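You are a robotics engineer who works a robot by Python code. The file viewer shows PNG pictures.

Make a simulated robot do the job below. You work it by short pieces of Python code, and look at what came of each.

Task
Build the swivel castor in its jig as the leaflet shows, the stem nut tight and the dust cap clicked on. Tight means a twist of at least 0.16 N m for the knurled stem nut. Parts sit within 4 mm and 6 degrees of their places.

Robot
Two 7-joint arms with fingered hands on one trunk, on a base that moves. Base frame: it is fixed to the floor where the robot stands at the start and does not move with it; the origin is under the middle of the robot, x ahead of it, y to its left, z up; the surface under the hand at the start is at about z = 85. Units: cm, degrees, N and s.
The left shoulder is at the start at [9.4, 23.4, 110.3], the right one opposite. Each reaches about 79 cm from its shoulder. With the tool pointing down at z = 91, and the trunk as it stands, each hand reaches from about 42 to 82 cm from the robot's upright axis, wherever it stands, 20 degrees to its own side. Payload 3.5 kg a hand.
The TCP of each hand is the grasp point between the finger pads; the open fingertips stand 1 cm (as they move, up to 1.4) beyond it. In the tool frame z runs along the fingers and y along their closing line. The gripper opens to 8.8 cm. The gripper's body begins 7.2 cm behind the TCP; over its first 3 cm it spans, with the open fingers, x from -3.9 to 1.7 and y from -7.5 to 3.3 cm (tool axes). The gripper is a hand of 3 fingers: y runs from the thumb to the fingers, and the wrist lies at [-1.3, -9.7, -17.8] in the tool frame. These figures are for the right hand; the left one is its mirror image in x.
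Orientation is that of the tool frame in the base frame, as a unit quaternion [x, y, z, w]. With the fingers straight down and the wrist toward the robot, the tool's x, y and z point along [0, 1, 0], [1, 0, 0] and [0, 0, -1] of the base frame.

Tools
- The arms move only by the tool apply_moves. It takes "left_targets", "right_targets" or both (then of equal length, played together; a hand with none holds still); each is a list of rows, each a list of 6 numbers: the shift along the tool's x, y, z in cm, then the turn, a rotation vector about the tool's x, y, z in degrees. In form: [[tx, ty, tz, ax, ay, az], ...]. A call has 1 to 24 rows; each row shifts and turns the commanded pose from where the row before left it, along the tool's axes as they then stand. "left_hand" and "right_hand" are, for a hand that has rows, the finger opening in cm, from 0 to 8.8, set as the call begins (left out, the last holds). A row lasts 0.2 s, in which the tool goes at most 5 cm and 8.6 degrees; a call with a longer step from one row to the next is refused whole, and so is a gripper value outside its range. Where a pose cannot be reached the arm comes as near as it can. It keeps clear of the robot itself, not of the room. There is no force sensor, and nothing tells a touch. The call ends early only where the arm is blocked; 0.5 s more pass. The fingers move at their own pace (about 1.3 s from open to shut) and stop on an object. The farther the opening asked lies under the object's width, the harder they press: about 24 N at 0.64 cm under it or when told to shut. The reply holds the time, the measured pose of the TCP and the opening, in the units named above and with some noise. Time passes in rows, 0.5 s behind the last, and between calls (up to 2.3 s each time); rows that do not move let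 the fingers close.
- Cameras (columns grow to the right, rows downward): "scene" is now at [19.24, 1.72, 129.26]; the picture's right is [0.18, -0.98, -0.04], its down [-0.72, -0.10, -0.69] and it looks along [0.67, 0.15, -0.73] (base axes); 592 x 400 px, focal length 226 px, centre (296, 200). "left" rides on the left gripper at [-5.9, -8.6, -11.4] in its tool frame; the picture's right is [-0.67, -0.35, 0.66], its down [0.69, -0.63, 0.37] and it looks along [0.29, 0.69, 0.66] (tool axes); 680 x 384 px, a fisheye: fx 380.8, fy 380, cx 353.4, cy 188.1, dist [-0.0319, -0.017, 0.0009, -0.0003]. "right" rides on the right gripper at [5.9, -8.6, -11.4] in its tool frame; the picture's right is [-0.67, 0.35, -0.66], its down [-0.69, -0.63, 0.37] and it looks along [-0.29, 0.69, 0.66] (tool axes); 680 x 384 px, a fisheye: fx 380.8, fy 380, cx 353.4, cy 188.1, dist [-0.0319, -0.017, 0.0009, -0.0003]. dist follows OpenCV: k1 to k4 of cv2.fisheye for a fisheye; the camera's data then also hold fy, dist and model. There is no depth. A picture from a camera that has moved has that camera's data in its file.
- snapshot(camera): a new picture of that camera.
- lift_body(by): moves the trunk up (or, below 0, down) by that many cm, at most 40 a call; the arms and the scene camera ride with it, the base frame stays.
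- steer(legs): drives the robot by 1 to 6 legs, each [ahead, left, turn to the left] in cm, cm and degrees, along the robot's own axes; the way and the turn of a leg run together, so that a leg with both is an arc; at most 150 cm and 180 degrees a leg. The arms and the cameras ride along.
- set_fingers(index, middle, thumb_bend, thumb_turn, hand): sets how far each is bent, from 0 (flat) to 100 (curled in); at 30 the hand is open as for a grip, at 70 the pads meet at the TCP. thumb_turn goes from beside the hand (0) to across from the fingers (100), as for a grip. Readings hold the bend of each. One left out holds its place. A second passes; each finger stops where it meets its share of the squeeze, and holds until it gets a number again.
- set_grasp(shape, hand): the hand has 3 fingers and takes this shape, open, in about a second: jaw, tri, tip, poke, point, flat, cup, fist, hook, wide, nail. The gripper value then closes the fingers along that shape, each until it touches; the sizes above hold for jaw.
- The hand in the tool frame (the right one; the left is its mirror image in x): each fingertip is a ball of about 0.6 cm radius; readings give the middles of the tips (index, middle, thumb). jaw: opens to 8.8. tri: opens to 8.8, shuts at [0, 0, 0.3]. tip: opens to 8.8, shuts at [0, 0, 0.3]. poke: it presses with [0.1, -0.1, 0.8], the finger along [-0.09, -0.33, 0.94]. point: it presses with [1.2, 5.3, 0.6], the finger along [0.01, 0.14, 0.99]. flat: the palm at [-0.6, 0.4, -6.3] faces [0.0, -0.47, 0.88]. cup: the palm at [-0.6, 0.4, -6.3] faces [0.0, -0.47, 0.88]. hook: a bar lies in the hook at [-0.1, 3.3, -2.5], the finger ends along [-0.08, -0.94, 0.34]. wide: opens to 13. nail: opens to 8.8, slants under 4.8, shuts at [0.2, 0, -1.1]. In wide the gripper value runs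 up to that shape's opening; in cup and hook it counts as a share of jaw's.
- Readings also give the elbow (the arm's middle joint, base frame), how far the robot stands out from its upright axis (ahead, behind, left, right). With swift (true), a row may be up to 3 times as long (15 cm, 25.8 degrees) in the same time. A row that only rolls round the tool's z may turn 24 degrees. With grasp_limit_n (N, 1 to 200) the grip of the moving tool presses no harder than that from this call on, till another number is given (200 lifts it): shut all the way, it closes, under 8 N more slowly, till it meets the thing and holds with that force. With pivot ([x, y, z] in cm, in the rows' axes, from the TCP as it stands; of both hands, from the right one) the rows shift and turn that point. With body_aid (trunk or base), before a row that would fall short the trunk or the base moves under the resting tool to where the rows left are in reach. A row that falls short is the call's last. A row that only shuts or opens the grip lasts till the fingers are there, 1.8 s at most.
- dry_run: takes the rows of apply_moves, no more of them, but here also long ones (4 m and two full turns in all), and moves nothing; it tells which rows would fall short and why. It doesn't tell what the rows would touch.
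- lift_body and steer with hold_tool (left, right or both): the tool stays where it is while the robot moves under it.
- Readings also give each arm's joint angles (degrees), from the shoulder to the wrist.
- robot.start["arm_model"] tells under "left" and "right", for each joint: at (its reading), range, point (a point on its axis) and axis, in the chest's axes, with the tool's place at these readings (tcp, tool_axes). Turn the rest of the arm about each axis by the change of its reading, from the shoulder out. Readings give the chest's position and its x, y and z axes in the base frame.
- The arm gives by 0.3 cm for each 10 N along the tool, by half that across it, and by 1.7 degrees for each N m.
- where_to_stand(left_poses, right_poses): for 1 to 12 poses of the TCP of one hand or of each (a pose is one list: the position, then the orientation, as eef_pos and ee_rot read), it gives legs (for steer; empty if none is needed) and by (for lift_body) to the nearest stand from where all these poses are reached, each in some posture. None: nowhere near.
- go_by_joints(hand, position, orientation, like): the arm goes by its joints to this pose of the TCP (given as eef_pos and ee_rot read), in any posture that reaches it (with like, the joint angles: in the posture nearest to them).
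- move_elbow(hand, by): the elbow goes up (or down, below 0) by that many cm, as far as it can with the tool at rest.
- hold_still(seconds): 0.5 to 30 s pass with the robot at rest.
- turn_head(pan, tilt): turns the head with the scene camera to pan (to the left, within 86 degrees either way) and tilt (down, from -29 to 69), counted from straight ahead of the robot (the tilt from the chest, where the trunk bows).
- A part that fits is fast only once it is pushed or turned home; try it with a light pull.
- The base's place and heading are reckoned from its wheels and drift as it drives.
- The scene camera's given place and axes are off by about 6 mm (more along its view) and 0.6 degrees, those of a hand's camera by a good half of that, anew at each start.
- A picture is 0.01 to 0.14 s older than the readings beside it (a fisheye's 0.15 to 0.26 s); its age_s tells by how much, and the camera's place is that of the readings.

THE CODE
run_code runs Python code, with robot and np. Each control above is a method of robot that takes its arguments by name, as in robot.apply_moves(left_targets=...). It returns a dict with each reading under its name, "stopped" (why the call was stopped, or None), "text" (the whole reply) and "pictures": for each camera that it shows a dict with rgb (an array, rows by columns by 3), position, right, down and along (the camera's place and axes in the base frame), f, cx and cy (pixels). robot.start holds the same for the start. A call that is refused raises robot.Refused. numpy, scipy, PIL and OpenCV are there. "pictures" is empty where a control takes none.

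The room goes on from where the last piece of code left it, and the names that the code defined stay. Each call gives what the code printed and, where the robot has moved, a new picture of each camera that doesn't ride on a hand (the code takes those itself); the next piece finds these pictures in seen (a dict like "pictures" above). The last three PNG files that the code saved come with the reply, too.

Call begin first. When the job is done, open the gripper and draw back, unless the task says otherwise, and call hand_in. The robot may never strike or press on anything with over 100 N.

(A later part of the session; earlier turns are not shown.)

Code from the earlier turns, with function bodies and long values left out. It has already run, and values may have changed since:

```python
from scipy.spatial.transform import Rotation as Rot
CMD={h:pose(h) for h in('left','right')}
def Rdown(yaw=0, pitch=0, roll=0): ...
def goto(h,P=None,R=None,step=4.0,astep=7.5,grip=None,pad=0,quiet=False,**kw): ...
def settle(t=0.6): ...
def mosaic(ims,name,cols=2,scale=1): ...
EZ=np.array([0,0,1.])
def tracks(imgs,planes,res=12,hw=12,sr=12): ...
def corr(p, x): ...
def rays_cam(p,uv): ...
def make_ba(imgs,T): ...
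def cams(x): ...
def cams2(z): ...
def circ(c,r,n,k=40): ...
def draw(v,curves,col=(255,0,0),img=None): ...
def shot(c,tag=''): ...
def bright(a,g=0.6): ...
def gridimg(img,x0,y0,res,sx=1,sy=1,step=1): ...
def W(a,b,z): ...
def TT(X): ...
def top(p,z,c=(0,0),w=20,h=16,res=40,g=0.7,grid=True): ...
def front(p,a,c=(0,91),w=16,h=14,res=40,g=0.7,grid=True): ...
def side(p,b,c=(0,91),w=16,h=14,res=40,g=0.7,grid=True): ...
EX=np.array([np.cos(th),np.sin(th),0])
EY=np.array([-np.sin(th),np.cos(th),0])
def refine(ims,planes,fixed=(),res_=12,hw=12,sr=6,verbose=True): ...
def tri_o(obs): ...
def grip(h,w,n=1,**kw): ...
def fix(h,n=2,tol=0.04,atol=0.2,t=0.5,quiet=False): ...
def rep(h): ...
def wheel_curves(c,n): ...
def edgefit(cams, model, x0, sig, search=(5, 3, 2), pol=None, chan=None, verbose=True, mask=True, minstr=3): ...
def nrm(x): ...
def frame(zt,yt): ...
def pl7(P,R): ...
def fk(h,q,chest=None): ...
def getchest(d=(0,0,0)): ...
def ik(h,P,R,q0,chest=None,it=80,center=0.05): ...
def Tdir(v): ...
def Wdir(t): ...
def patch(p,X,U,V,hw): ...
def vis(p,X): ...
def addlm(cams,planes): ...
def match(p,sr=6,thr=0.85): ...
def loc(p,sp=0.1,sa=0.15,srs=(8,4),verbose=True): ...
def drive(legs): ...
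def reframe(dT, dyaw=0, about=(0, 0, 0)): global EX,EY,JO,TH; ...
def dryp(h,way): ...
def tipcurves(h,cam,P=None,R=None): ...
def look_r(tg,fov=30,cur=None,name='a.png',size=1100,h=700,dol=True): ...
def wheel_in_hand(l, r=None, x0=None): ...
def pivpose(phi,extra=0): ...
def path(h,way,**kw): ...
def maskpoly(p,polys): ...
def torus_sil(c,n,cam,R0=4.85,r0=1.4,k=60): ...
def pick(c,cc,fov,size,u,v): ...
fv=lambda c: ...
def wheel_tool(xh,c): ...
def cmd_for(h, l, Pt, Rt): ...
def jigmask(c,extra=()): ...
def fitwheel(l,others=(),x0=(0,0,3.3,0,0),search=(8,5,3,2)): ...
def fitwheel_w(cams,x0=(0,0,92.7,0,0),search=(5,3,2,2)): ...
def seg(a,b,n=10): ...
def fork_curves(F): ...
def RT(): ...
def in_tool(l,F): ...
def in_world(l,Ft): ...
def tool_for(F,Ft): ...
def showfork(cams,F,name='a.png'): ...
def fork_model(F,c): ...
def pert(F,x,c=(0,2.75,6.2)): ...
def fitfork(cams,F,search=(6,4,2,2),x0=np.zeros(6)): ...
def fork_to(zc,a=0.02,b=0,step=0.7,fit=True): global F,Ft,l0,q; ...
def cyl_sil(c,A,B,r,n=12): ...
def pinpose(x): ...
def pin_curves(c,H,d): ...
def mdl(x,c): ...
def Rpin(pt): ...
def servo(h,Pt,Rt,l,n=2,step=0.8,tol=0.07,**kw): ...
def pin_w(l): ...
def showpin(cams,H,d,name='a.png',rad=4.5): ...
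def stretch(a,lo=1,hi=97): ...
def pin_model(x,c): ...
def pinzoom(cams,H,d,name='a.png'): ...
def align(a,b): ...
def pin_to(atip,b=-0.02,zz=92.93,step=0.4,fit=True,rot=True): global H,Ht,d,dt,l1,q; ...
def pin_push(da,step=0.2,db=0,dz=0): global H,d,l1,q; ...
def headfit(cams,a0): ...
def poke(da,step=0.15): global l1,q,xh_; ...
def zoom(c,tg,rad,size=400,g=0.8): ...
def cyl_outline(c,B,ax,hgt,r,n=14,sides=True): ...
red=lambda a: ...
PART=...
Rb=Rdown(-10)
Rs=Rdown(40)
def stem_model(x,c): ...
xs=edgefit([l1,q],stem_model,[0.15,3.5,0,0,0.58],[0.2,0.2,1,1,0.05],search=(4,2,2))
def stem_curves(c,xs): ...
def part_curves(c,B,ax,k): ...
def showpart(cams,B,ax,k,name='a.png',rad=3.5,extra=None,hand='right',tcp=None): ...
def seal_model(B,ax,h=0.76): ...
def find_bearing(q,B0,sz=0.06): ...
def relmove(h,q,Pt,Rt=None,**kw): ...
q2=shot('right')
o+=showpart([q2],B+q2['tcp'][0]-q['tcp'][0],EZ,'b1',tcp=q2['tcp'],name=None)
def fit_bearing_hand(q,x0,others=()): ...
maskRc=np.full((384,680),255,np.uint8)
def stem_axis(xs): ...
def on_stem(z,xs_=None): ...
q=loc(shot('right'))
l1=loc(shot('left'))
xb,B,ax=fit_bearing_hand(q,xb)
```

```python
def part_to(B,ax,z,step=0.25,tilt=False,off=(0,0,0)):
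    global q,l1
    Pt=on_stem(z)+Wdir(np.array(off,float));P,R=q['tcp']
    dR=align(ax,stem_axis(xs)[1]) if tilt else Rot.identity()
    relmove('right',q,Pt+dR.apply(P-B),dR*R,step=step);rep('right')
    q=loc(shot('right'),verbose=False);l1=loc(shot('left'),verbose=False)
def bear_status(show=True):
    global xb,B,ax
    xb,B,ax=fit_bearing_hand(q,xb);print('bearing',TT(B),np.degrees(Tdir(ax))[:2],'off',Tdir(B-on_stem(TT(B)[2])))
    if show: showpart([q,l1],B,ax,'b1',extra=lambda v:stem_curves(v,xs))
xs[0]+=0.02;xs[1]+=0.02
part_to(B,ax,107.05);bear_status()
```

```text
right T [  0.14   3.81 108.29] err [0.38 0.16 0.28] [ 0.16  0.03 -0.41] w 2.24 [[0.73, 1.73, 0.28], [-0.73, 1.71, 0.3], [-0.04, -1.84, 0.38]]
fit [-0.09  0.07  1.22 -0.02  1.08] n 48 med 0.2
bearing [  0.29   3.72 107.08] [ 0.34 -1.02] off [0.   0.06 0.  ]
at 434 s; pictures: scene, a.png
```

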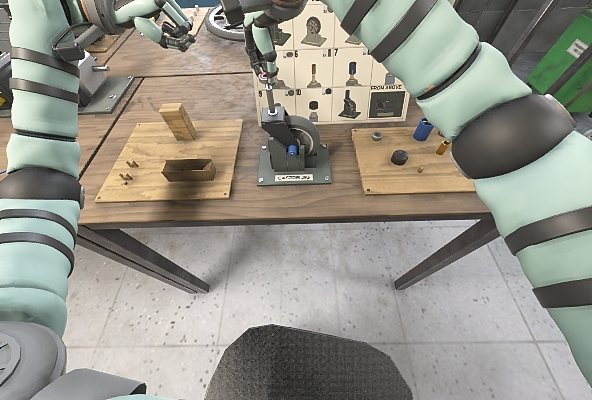

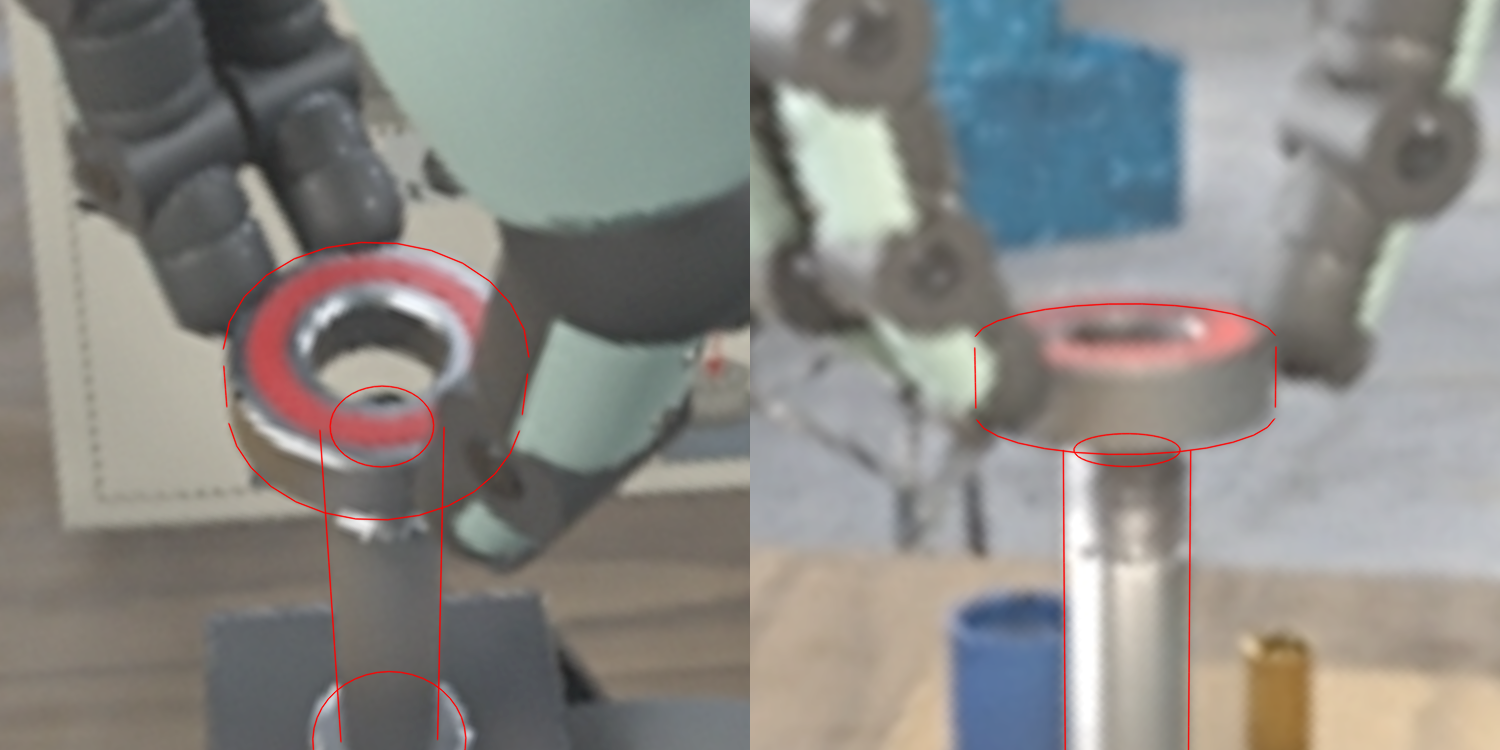

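```python
part_to(B,ax,105.9,step=0.15);bear_status()
```

```text
right T [  0.05   3.59 106.84] err [0.29 0.03 0.01] [ 0.16  0.03 -0.41] w 2.24 [[0.73, 1.73, 0.28], [-0.73, 1.71, 0.3], [-0.04, -1.84, 0.38]]
fit [-0.15  0.12  0.9   0.06  0.64] n 41 med 0.15
bearing [  0.21   3.64 105.77] [ 0.29 -0.69] off [-0.08  0.    0.  ]
at 436 s; pictures: scene, a.png
```

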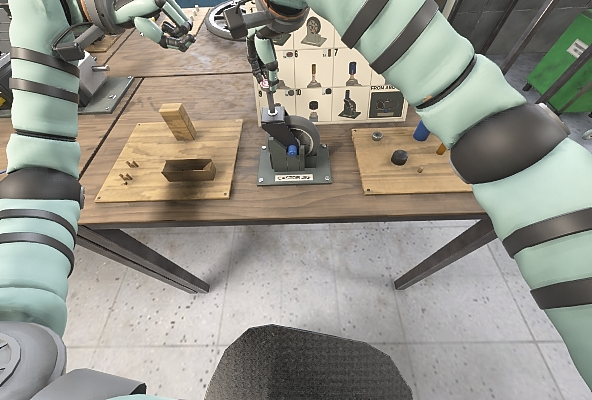

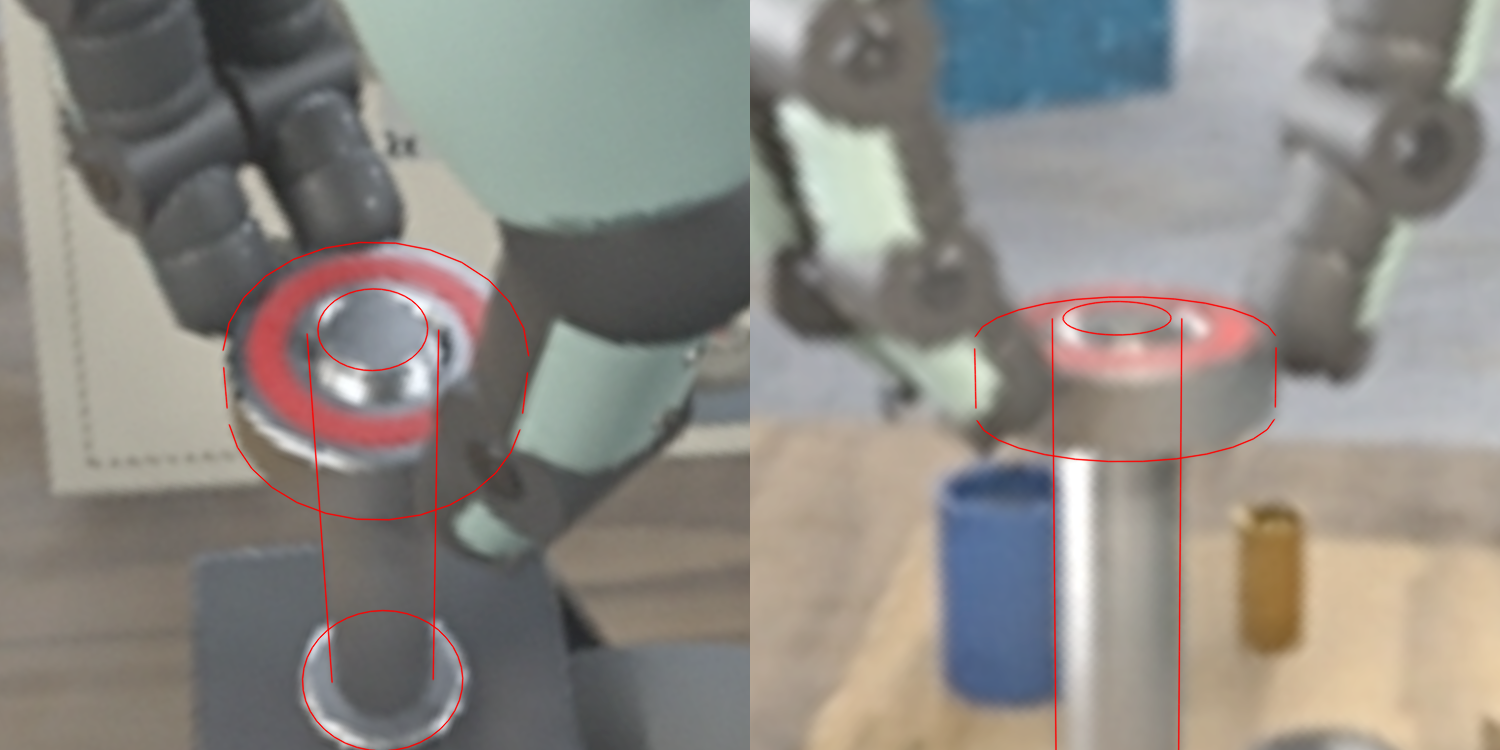

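```python
def down(dz,step=0.3,h='right'):
    global q,l1
    goto(h,CMD[h][0]-dz*stem_axis(xs)[1],step=step,quiet=True);settle();rep(h)
    q=loc(shot('right'),verbose=False);l1=loc(shot('left'),verbose=False)
    print('true',TT((q if h=='right' else l1)['tcp'][0]))
def both(tg,rad=6,name='a.png',cur=None):
    mosaic([draw(v,cur(v) if cur else []) for v in (zoom(c,tg,rad,750,0.7) for c in (q,l1))],name)
down(3.3,0.35);both(W(0.3,3.6,106))
```

```text
right T [ -0.02   3.45 103.52] err [ 0.21 -0.05 -0.01] [ 0.16  0.03 -0.41] w 2.24 [[0.73, 1.73, 0.28], [-0.73, 1.71, 0.3], [-0.02, -1.82, 0.22]]
true [ -0.01   3.42 103.5 ]
at 440 s; pictures: scene, a.png
```

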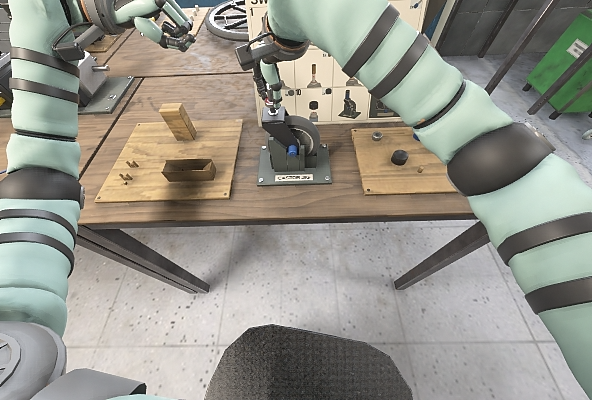

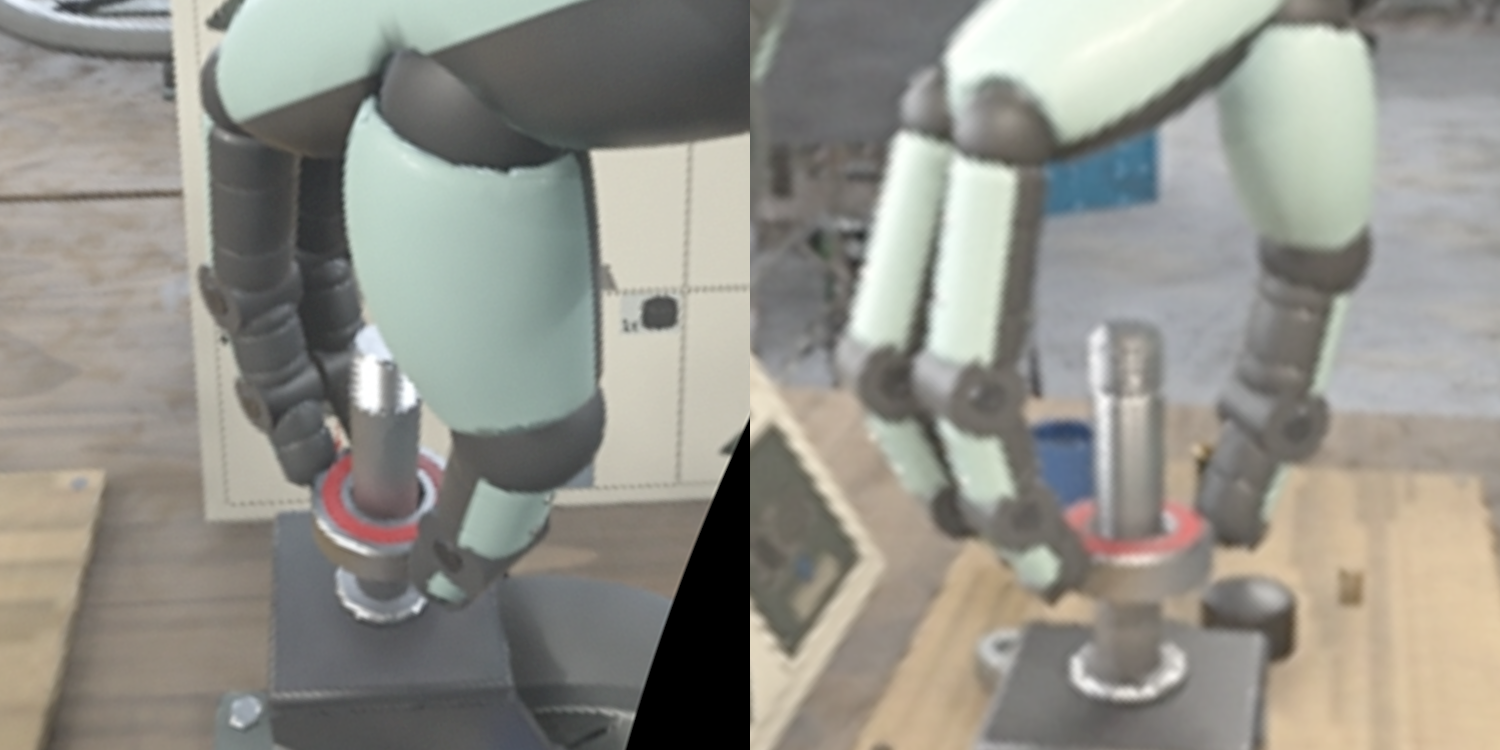

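```python
goto('right',CMD['right'][0]+0.08*EX,quiet=True)
down(1.9,0.25);both(W(0.3,3.6,103),4,'b.png')
grip('right',4.2);settle()
goto('right',CMD['right'][0]+[0,0,8],step=1.2);settle()
q=loc(shot('right'));l1=loc(shot('left'))
xs=edgefit([l1,q],lambda x,c:[(k,0) for k in cyl_sil(c,W(x[0],x[1],100.5)+1.6*nrm(x[2:4]),W(x[0],x[1],100.5)+4.6*nrm(x[2:4]),0.58,20)],xs[:4],[0.2,0.2,1,1],search=(3,2,2))
showpart([q,l1],on_stem(100.5),EZ,'b1',extra=lambda v:stem_curves(v,xs),rad=5)
```

```text
right T [  0.18   3.35 101.7 ] err [ 0.33 -0.12  0.07] [ 0.09 -0.07 -0.57] w 2.24 [[0.73, 1.73, 0.28], [-0.73, 1.71, 0.3], [0.04, -1.92, 0.34]]
true [  0.14   3.28 101.7 ]
right at [ 51.77  13.93 109.65] err [ 0.37 -0.02  0.02] [ 0.05  0.1  -0.57] w 4.02
loc n 71 med 0.11 dTCP [ 0.   -0.06 -0.1 ] drot [-0.04 -0.12 -0.11]
loc n 66 med 0.12 dTCP [0.03 0.1  0.04] drot [ 0.17  0.09 -0.11]
fit [0.26 3.52 0.13 0.62] n 69 med 0.26
at 447 s; pictures: scene, b.png, a.png
```

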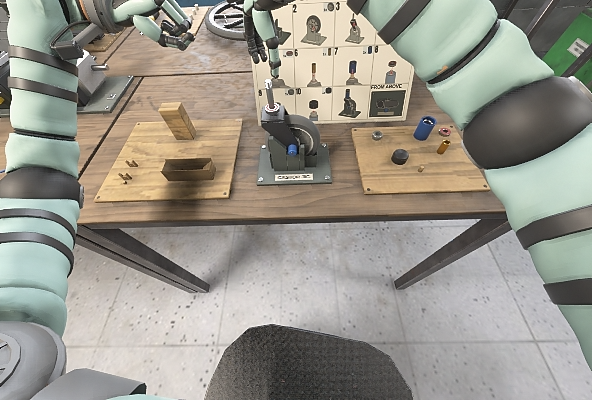

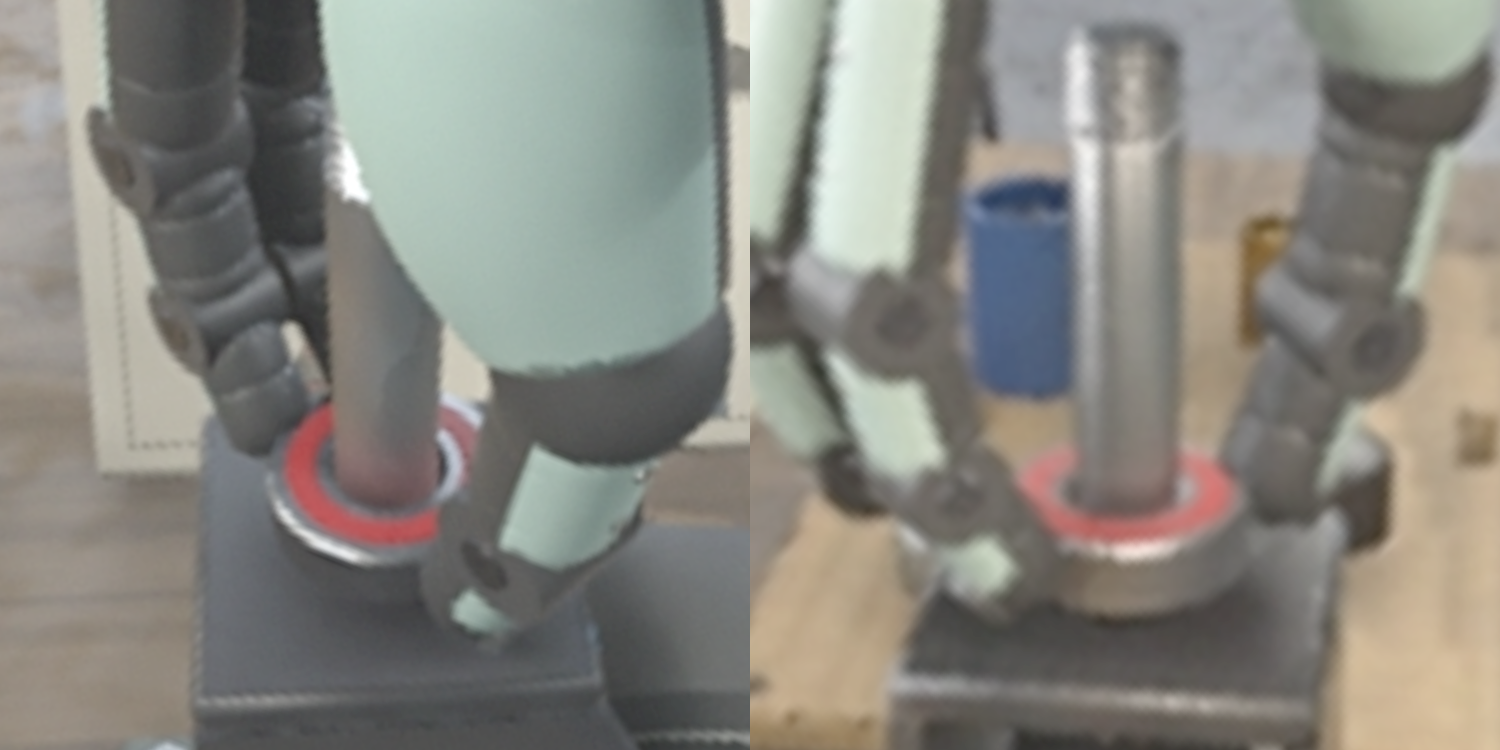

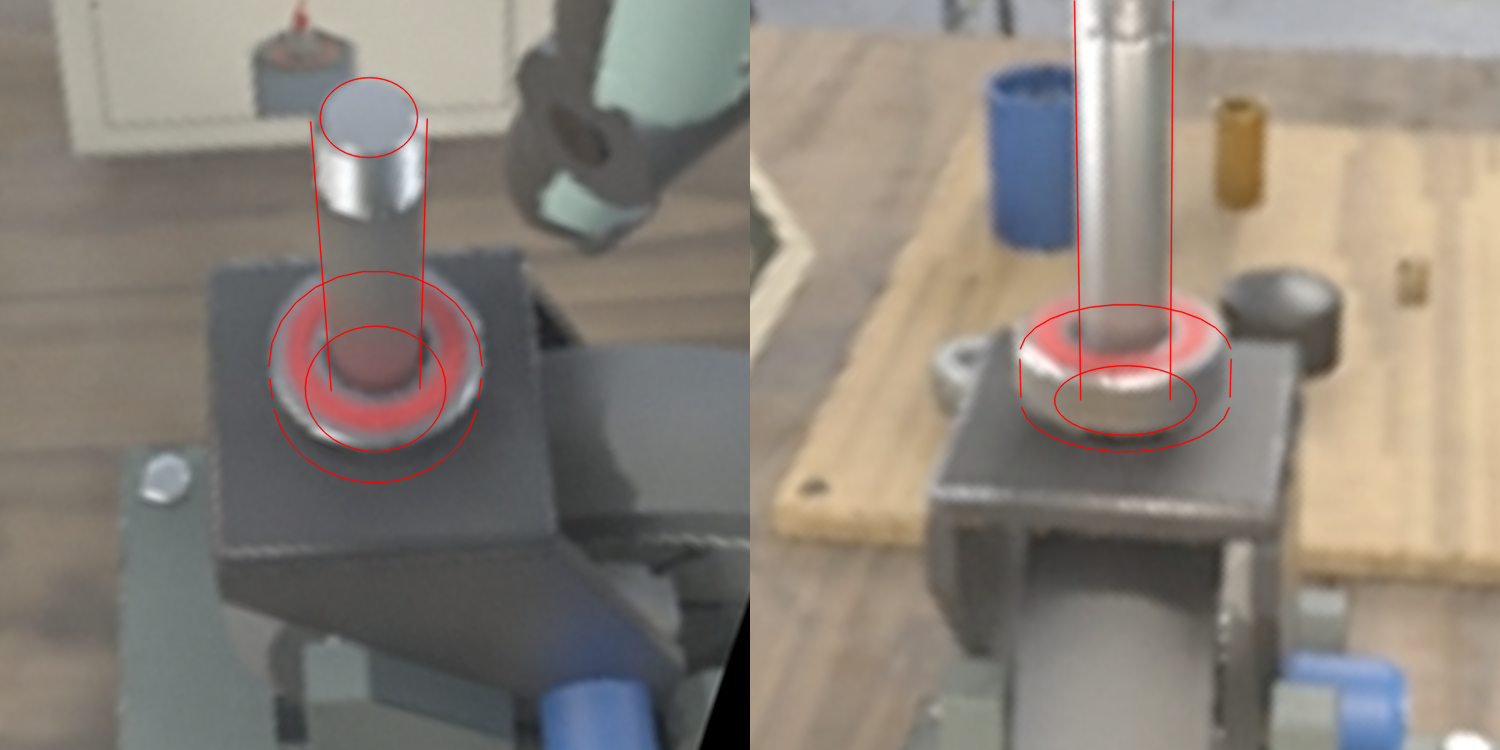

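```python
q.pop('mask',None)
x=edgefit([q,l1],lambda x,c:seal_model(W(*x),EZ),TT(on_stem(100.6)),[0.1,0.1,0.2],search=(3,2),chan=red,minstr=8);print('bearing bottom',x)
def to_tray(tg,Rt,w,zlow):
    goto('right',W(0,-12,111),Rdown(30),step=4,quiet=True)
    goto('right',np.r_[tg[:2],100],Rt,step=4,grip=w,quiet=True);goto('right',np.r_[tg[:2],zlow],Rt,step=2);settle()
sp=W(*PART['sp'][:2],85.97)
to_tray(sp,Rb,3.2,91.3)
org=lambda a:a[...,0]-a[...,2]
def find_part(q,B0,k,chan=None,sz=0.06,search=(8,4,2),use=(0,1,2,3)):
    x=edgefit([q],lambda x,c:[(p_,0) for i,p_ in enumerate(part_curves(c,B0+Wdir(x),EZ,k)) if i in use],[0,0,0],[0.3,0.3,sz],search=search,chan=chan,minstr=4)
    B=B0+Wdir(x);print(k,TT(B),'rel',q['tcp'][1].inv().apply(B-q['tcp'][0]));return B
q=shot('right');B=find_part(q,sp,'sp',org,use=(1,2,3),search=(5,3,2));showpart([q],B,EZ,'sp',tcp=q['tcp'],rad=4.5)
```

```text
fit [  0.32   3.51 100.77] n 95 med 0.23
bearing bottom [  0.32   3.51 100.77]
right at [ 60.4  -25.08  91.23] err [-0.    0.08 -0.07] [-0.13  0.34  0.02] w 3.23
fit [ 0.04 -0.18 -0.04] n 26 med 0.27
sp [  1.75 -36.8   85.93] rel [-0.21  0.15  5.29]
at 453 s; pictures: scene, a.png
```

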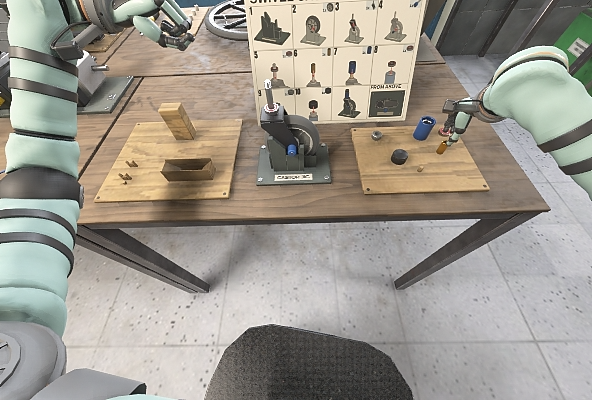

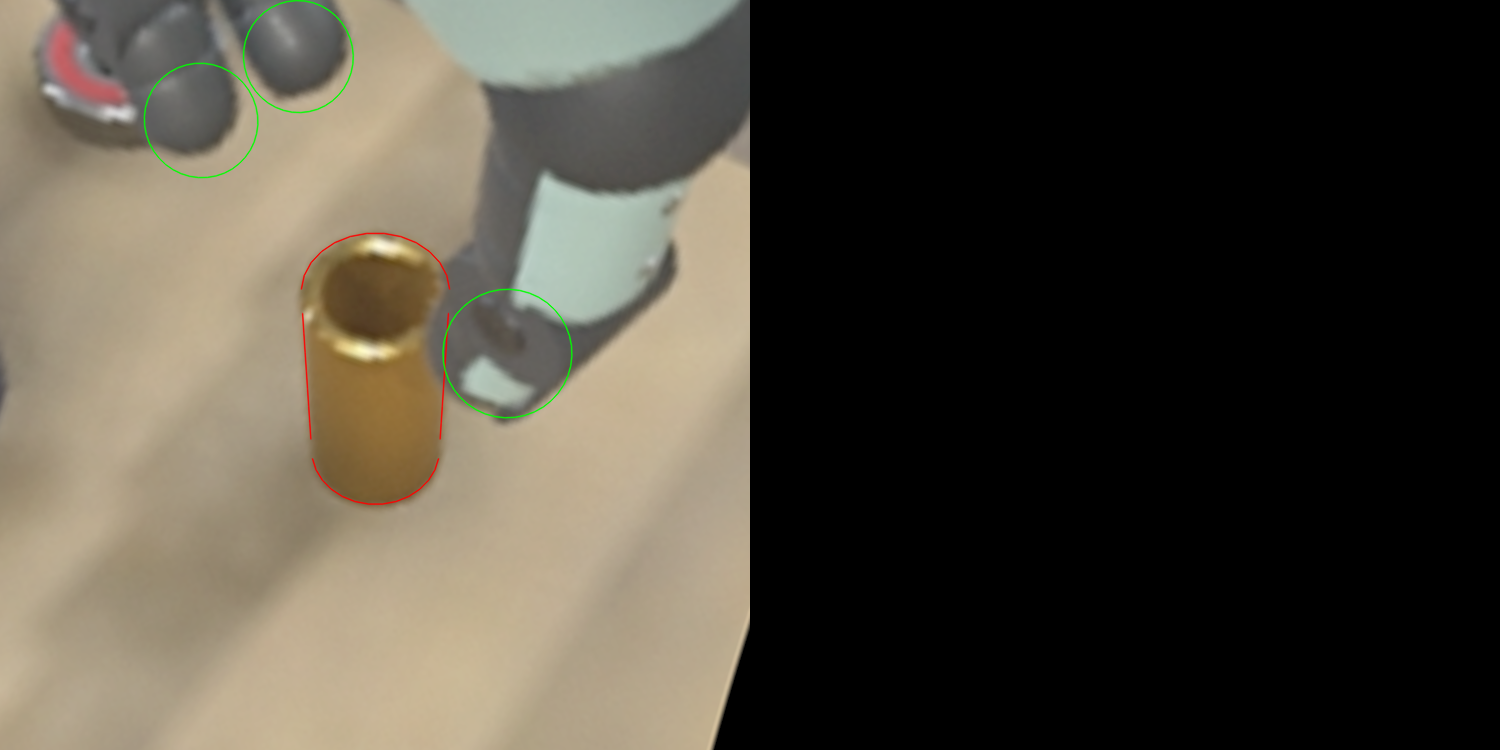

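```python
def centre_on(B,k,hz,Rt,chan,use=(0,1,2,3),yoff=0.15,step=0.7,n=2,search=(5,3,2)):
    global q
    for i in range(n):
        relmove('right',q,B+[0,0,hz]-Rt.apply([0,yoff,0]),Rt,step=step)
        q=shot('right');B=find_part(q,B,k,chan,use=use,search=search)
        rel=q['tcp'][1].inv().apply(B-q['tcp'][0])
        if np.abs(rel-[0,yoff,hz]).max()<0.1: break
    return B
B=centre_on(B,'sp',2.4,Rb,org,use=(1,2,3));rep('right')
o=showpart([q],B,EZ,'sp',tcp=q['tcp'],name=None)
grip('right',0,grasp_limit_n=5);settle();rep('right')
q=shot('right');o+=showpart([q],B,EZ,'sp',tcp=q['tcp'],name=None)
mosaic(o,'a.png')
```

```text
fit [-0.02  0.01  0.05] n 27 med 0.29
sp [  1.73 -36.79  85.98] rel [-0.05 -0.1   2.39]
fit [0.05 0.01 0.04] n 30 med 0.22
sp [  1.78 -36.78  86.03] rel [0.17 0.28 2.43]
right T [  1.45 -36.84  88.46] err [ 0.09 -0.05  0.04] [-0.24 -0.27 -0.26] w 3.23 [[0.67, 2.05, 0.34], [-0.68, 2.21, 0.3], [0.0, -2.33, 0.14]]
right T [  1.47 -36.83  88.45] err [ 0.11 -0.04  0.03] [-0.24 -0.27 -0.26] w 0.99 [[0.7, 1.13, 0.42], [-0.7, 0.91, 0.36], [-0.03, -1.32, 0.31]]
at 459 s; pictures: scene, a.png
```

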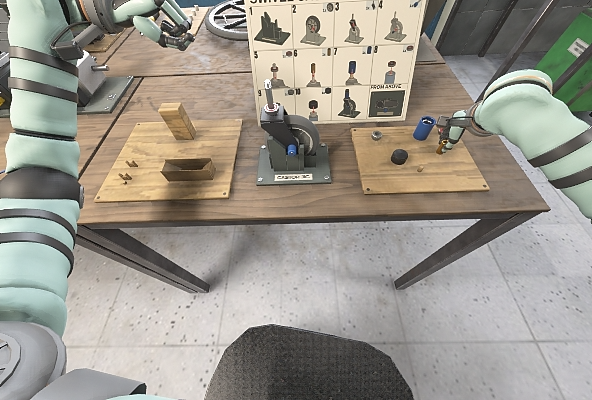

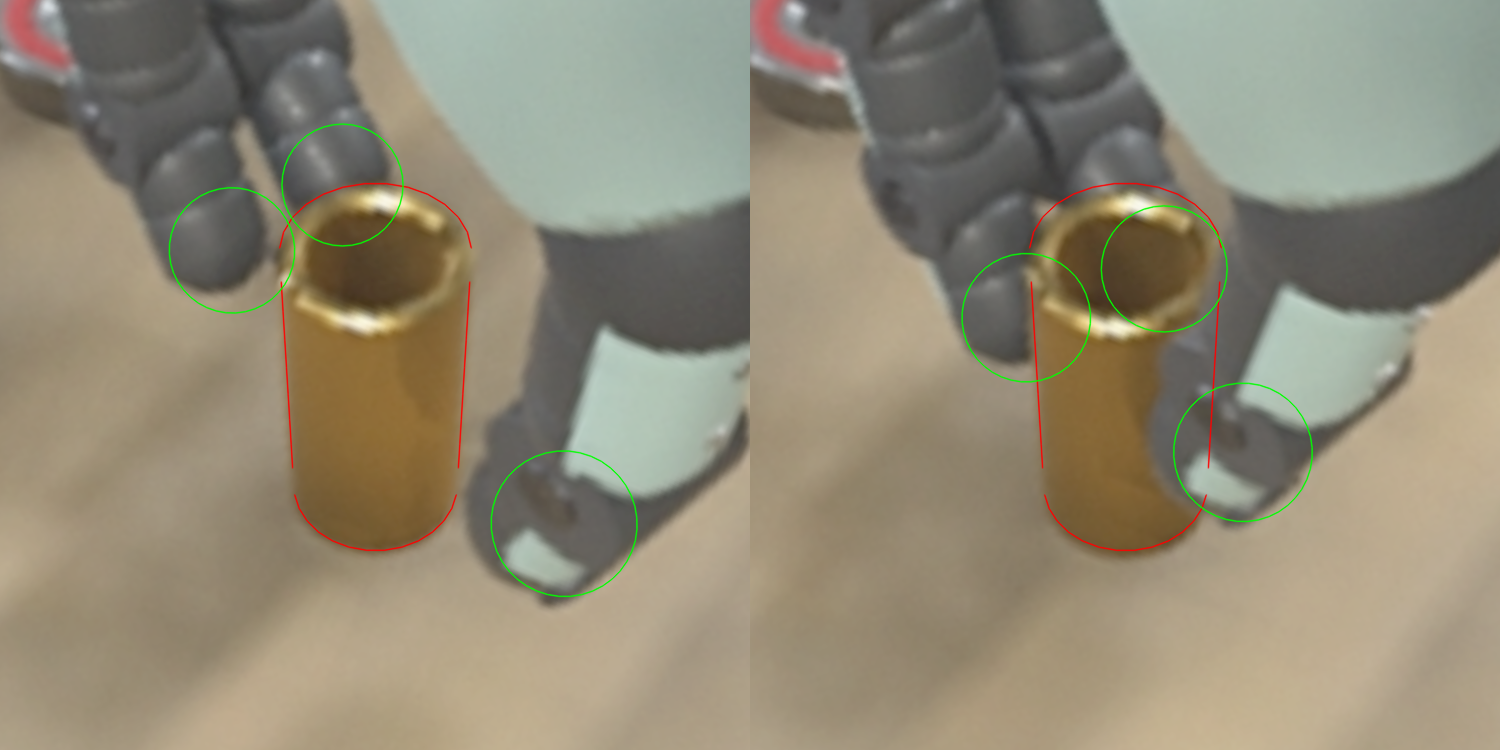

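```python
def carry(zt,xy,step=1.4):
    P=CMD['right'][0].copy()
    path('right',[(P+[0,0,1.5],CMD['right'][1])],step=0.5)
    path('right',[(np.r_[P[:2],max(95,P[2]+8)],CMD['right'][1]),(W(-1,-20,100),Rdown(20)),(W(0,-10,zt),Rdown(36)),(on_stem(zt)-Rs.apply([xy[0],xy[1],0])-0.2*EX-0.05*EY,Rs)],step=step,astep=3);settle();rep('right')
def fit_hand(k,x0,chan,useq,usel,sig=(0.2,0.2,0.15,3,3),search=(5,3,2),minstr=5):
    P,R=q['tcp']
    def pz(x): return P+R.apply(x[:3]),R.apply(Rot.from_rotvec(np.radians([x[3],x[4],0])).apply([0,0,-1]))
    x=edgefit([q,l1],lambda x,c:[(p_,0) for i,p_ in enumerate(part_curves(c,*pz(x),k)) if i in (useq if c['cam']=='right' else usel)],x0,sig,search=search,chan=chan,minstr=minstr)
    B,ax=pz(x);print(k,'bottom',TT(B),'tilt',np.degrees(Tdir(ax))[:2],'off',Tdir(B-on_stem(TT(B)[2]))[:2])
    showpart([q,l1],B,ax,k,extra=lambda v:stem_curves(v,xs),rad=4);return x,B,ax
xs=np.array([0.29,3.53,0.1,0.8])
carry(110,(0.1,0.2))
q=loc(shot('right'));l1=loc(shot('left'))
xq,B,ax=fit_hand('sp',[0.1,0.22,2.45,0,0],org,(0,1,2,3),(0,1,2,3))
```

```text
right T [  0.21   3.34 110.11] err [ 0.23 -0.09  0.11] [ 0.03 -0.16 -0.41] w 0.99 [[0.71, 1.08, 0.35], [-0.78, 0.85, 0.28], [0.14, -1.38, 0.25]]
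loc n 70 med 0.1 dTCP [ 0.13  0.02 -0.06] drot [-0.09 -0.1  -0.12]
loc n 67 med 0.12 dTCP [0.05 0.1  0.03] drot [ 0.17  0.11 -0.13]
fit [ 0.07 -0.08  2.4   2.64  1.  ] n 73 med 0.28
sp bottom [  0.24   3.37 107.65] tilt [2.53 0.47] off [-0.06 -0.26]
at 469 s; pictures: scene, a.png
```

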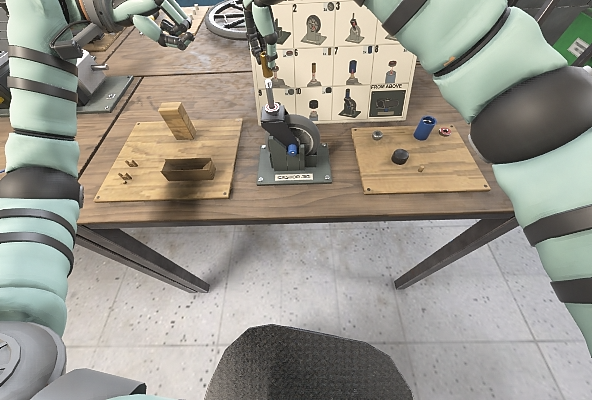

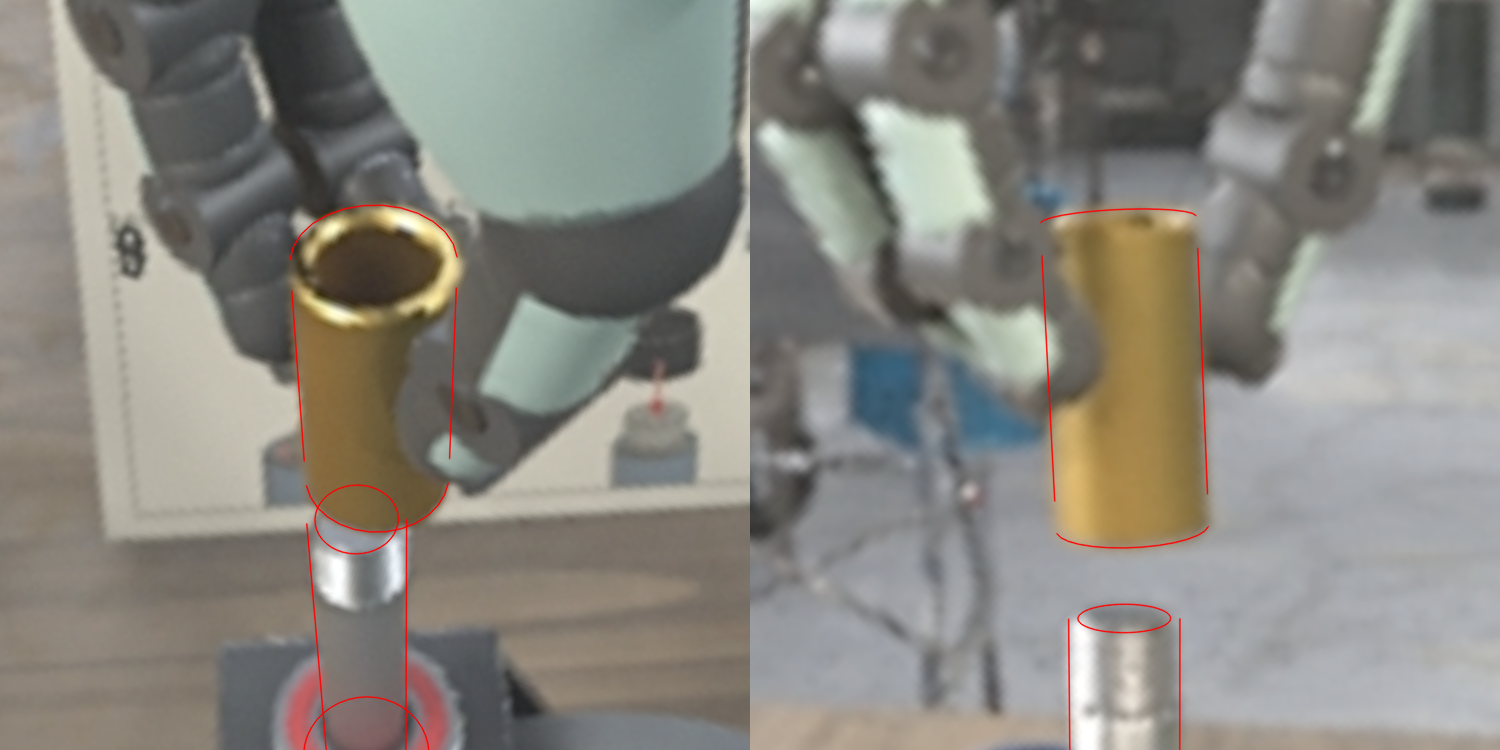

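```python
xs[1]-=0.03
part_to(B,ax,107.1,tilt=True)
xq,B,ax=fit_hand('sp',xq,org,(0,1,2,3),(0,1,2,3))
```

```text
right T [  0.2    3.4  109.42] err [ 0.26 -0.26 -0.03] [ 0.07  0.09 -0.09] w 0.92 [[0.71, 1.08, 0.35], [-0.74, 0.82, 0.29], [0.14, -1.38, 0.25]]
fit [ 0.3   0.04  2.44 -0.74 -1.39] n 70 med 0.33
sp bottom [  0.31   3.59 106.97] tilt [-3.74  1.18] off [ 0.01 -0.  ]
at 471 s; pictures: scene, a.png
```

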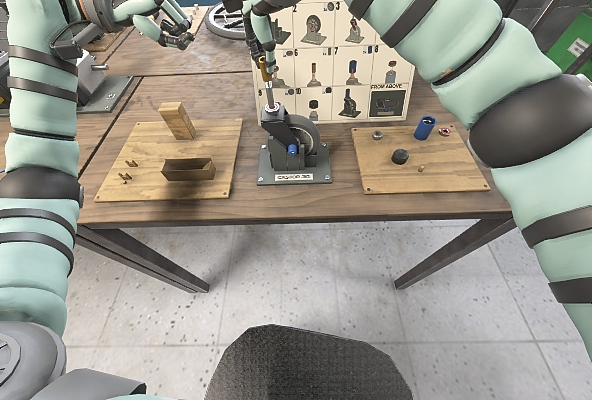

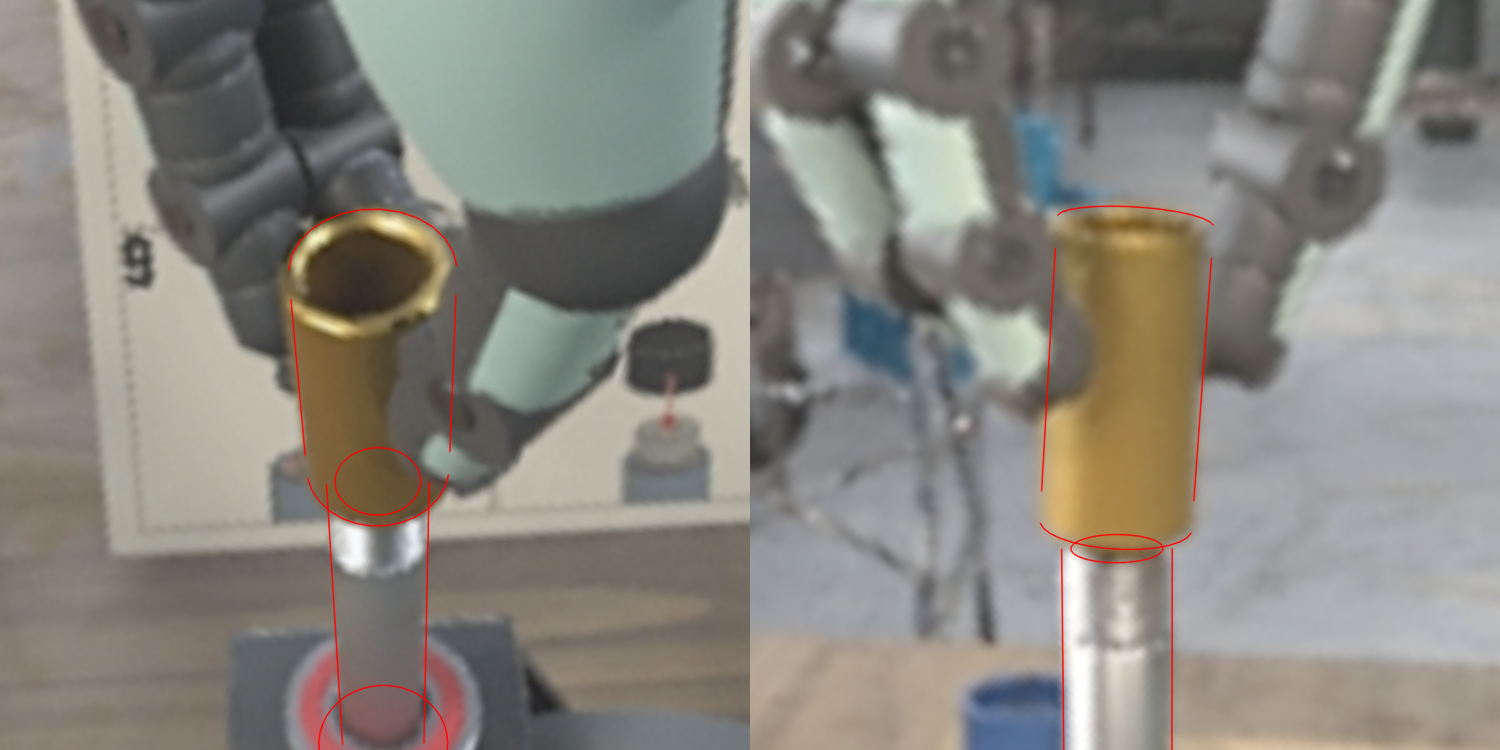

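```python
P,R=q['tcp'];a0=R.inv().apply(nrm([-2,3.5]));x0=[xq[0],xq[1],xq[2],np.degrees(a0[1]),-np.degrees(a0[0])]
xq,B,ax=fit_hand('sp',x0,org,(0,1,2,3),(1,2,3),search=(3,2,1.5),minstr=8)
```

```text
fit [ 0.28  0.02  2.43  0.77 -2.97] n 53 med 0.33
sp bottom [  0.3    3.56 106.98] tilt [-3.21  3.29] off [ 0.   -0.03]
at 471 s; pictures: a.png
```

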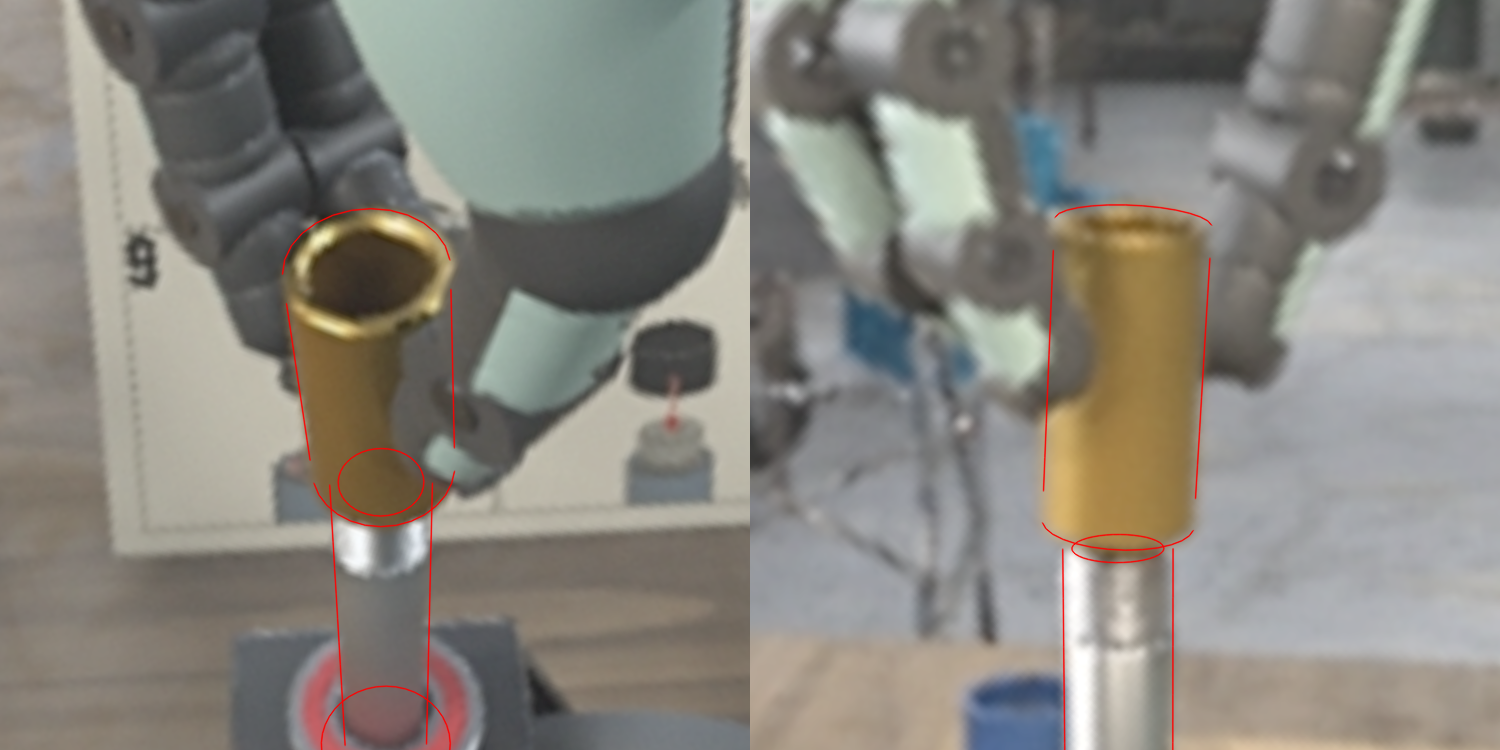

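```python
down(0.8,0.15);both(W(0.3,3.6,107),4,'b.png')
goto('right',CMD['right'][0]+0.08*EX-0.08*EY,quiet=True)
down(1.2,0.15);both(W(0.3,3.6,106),4)
```

```text
right T [  0.19   3.63 108.73] err [ 0.26 -0.01  0.08] [ 0.07  0.09 -0.09] w 1.04 [[0.71, 1.08, 0.35], [-0.74, 0.82, 0.29], [-0.11, -1.29, 0.12]]
true [  0.24   3.6  108.79]
right T [  0.11   3.42 107.41] err [ 0.1  -0.13 -0.04] [ 0.07  0.09 -0.09] w 1.15 [[0.72, 1.12, 0.3], [-0.8, 0.86, 0.28], [-0.06, -1.32, 0.22]]
true [  0.02   3.43 107.37]
at 476 s; pictures: scene, b.png, a.png
```

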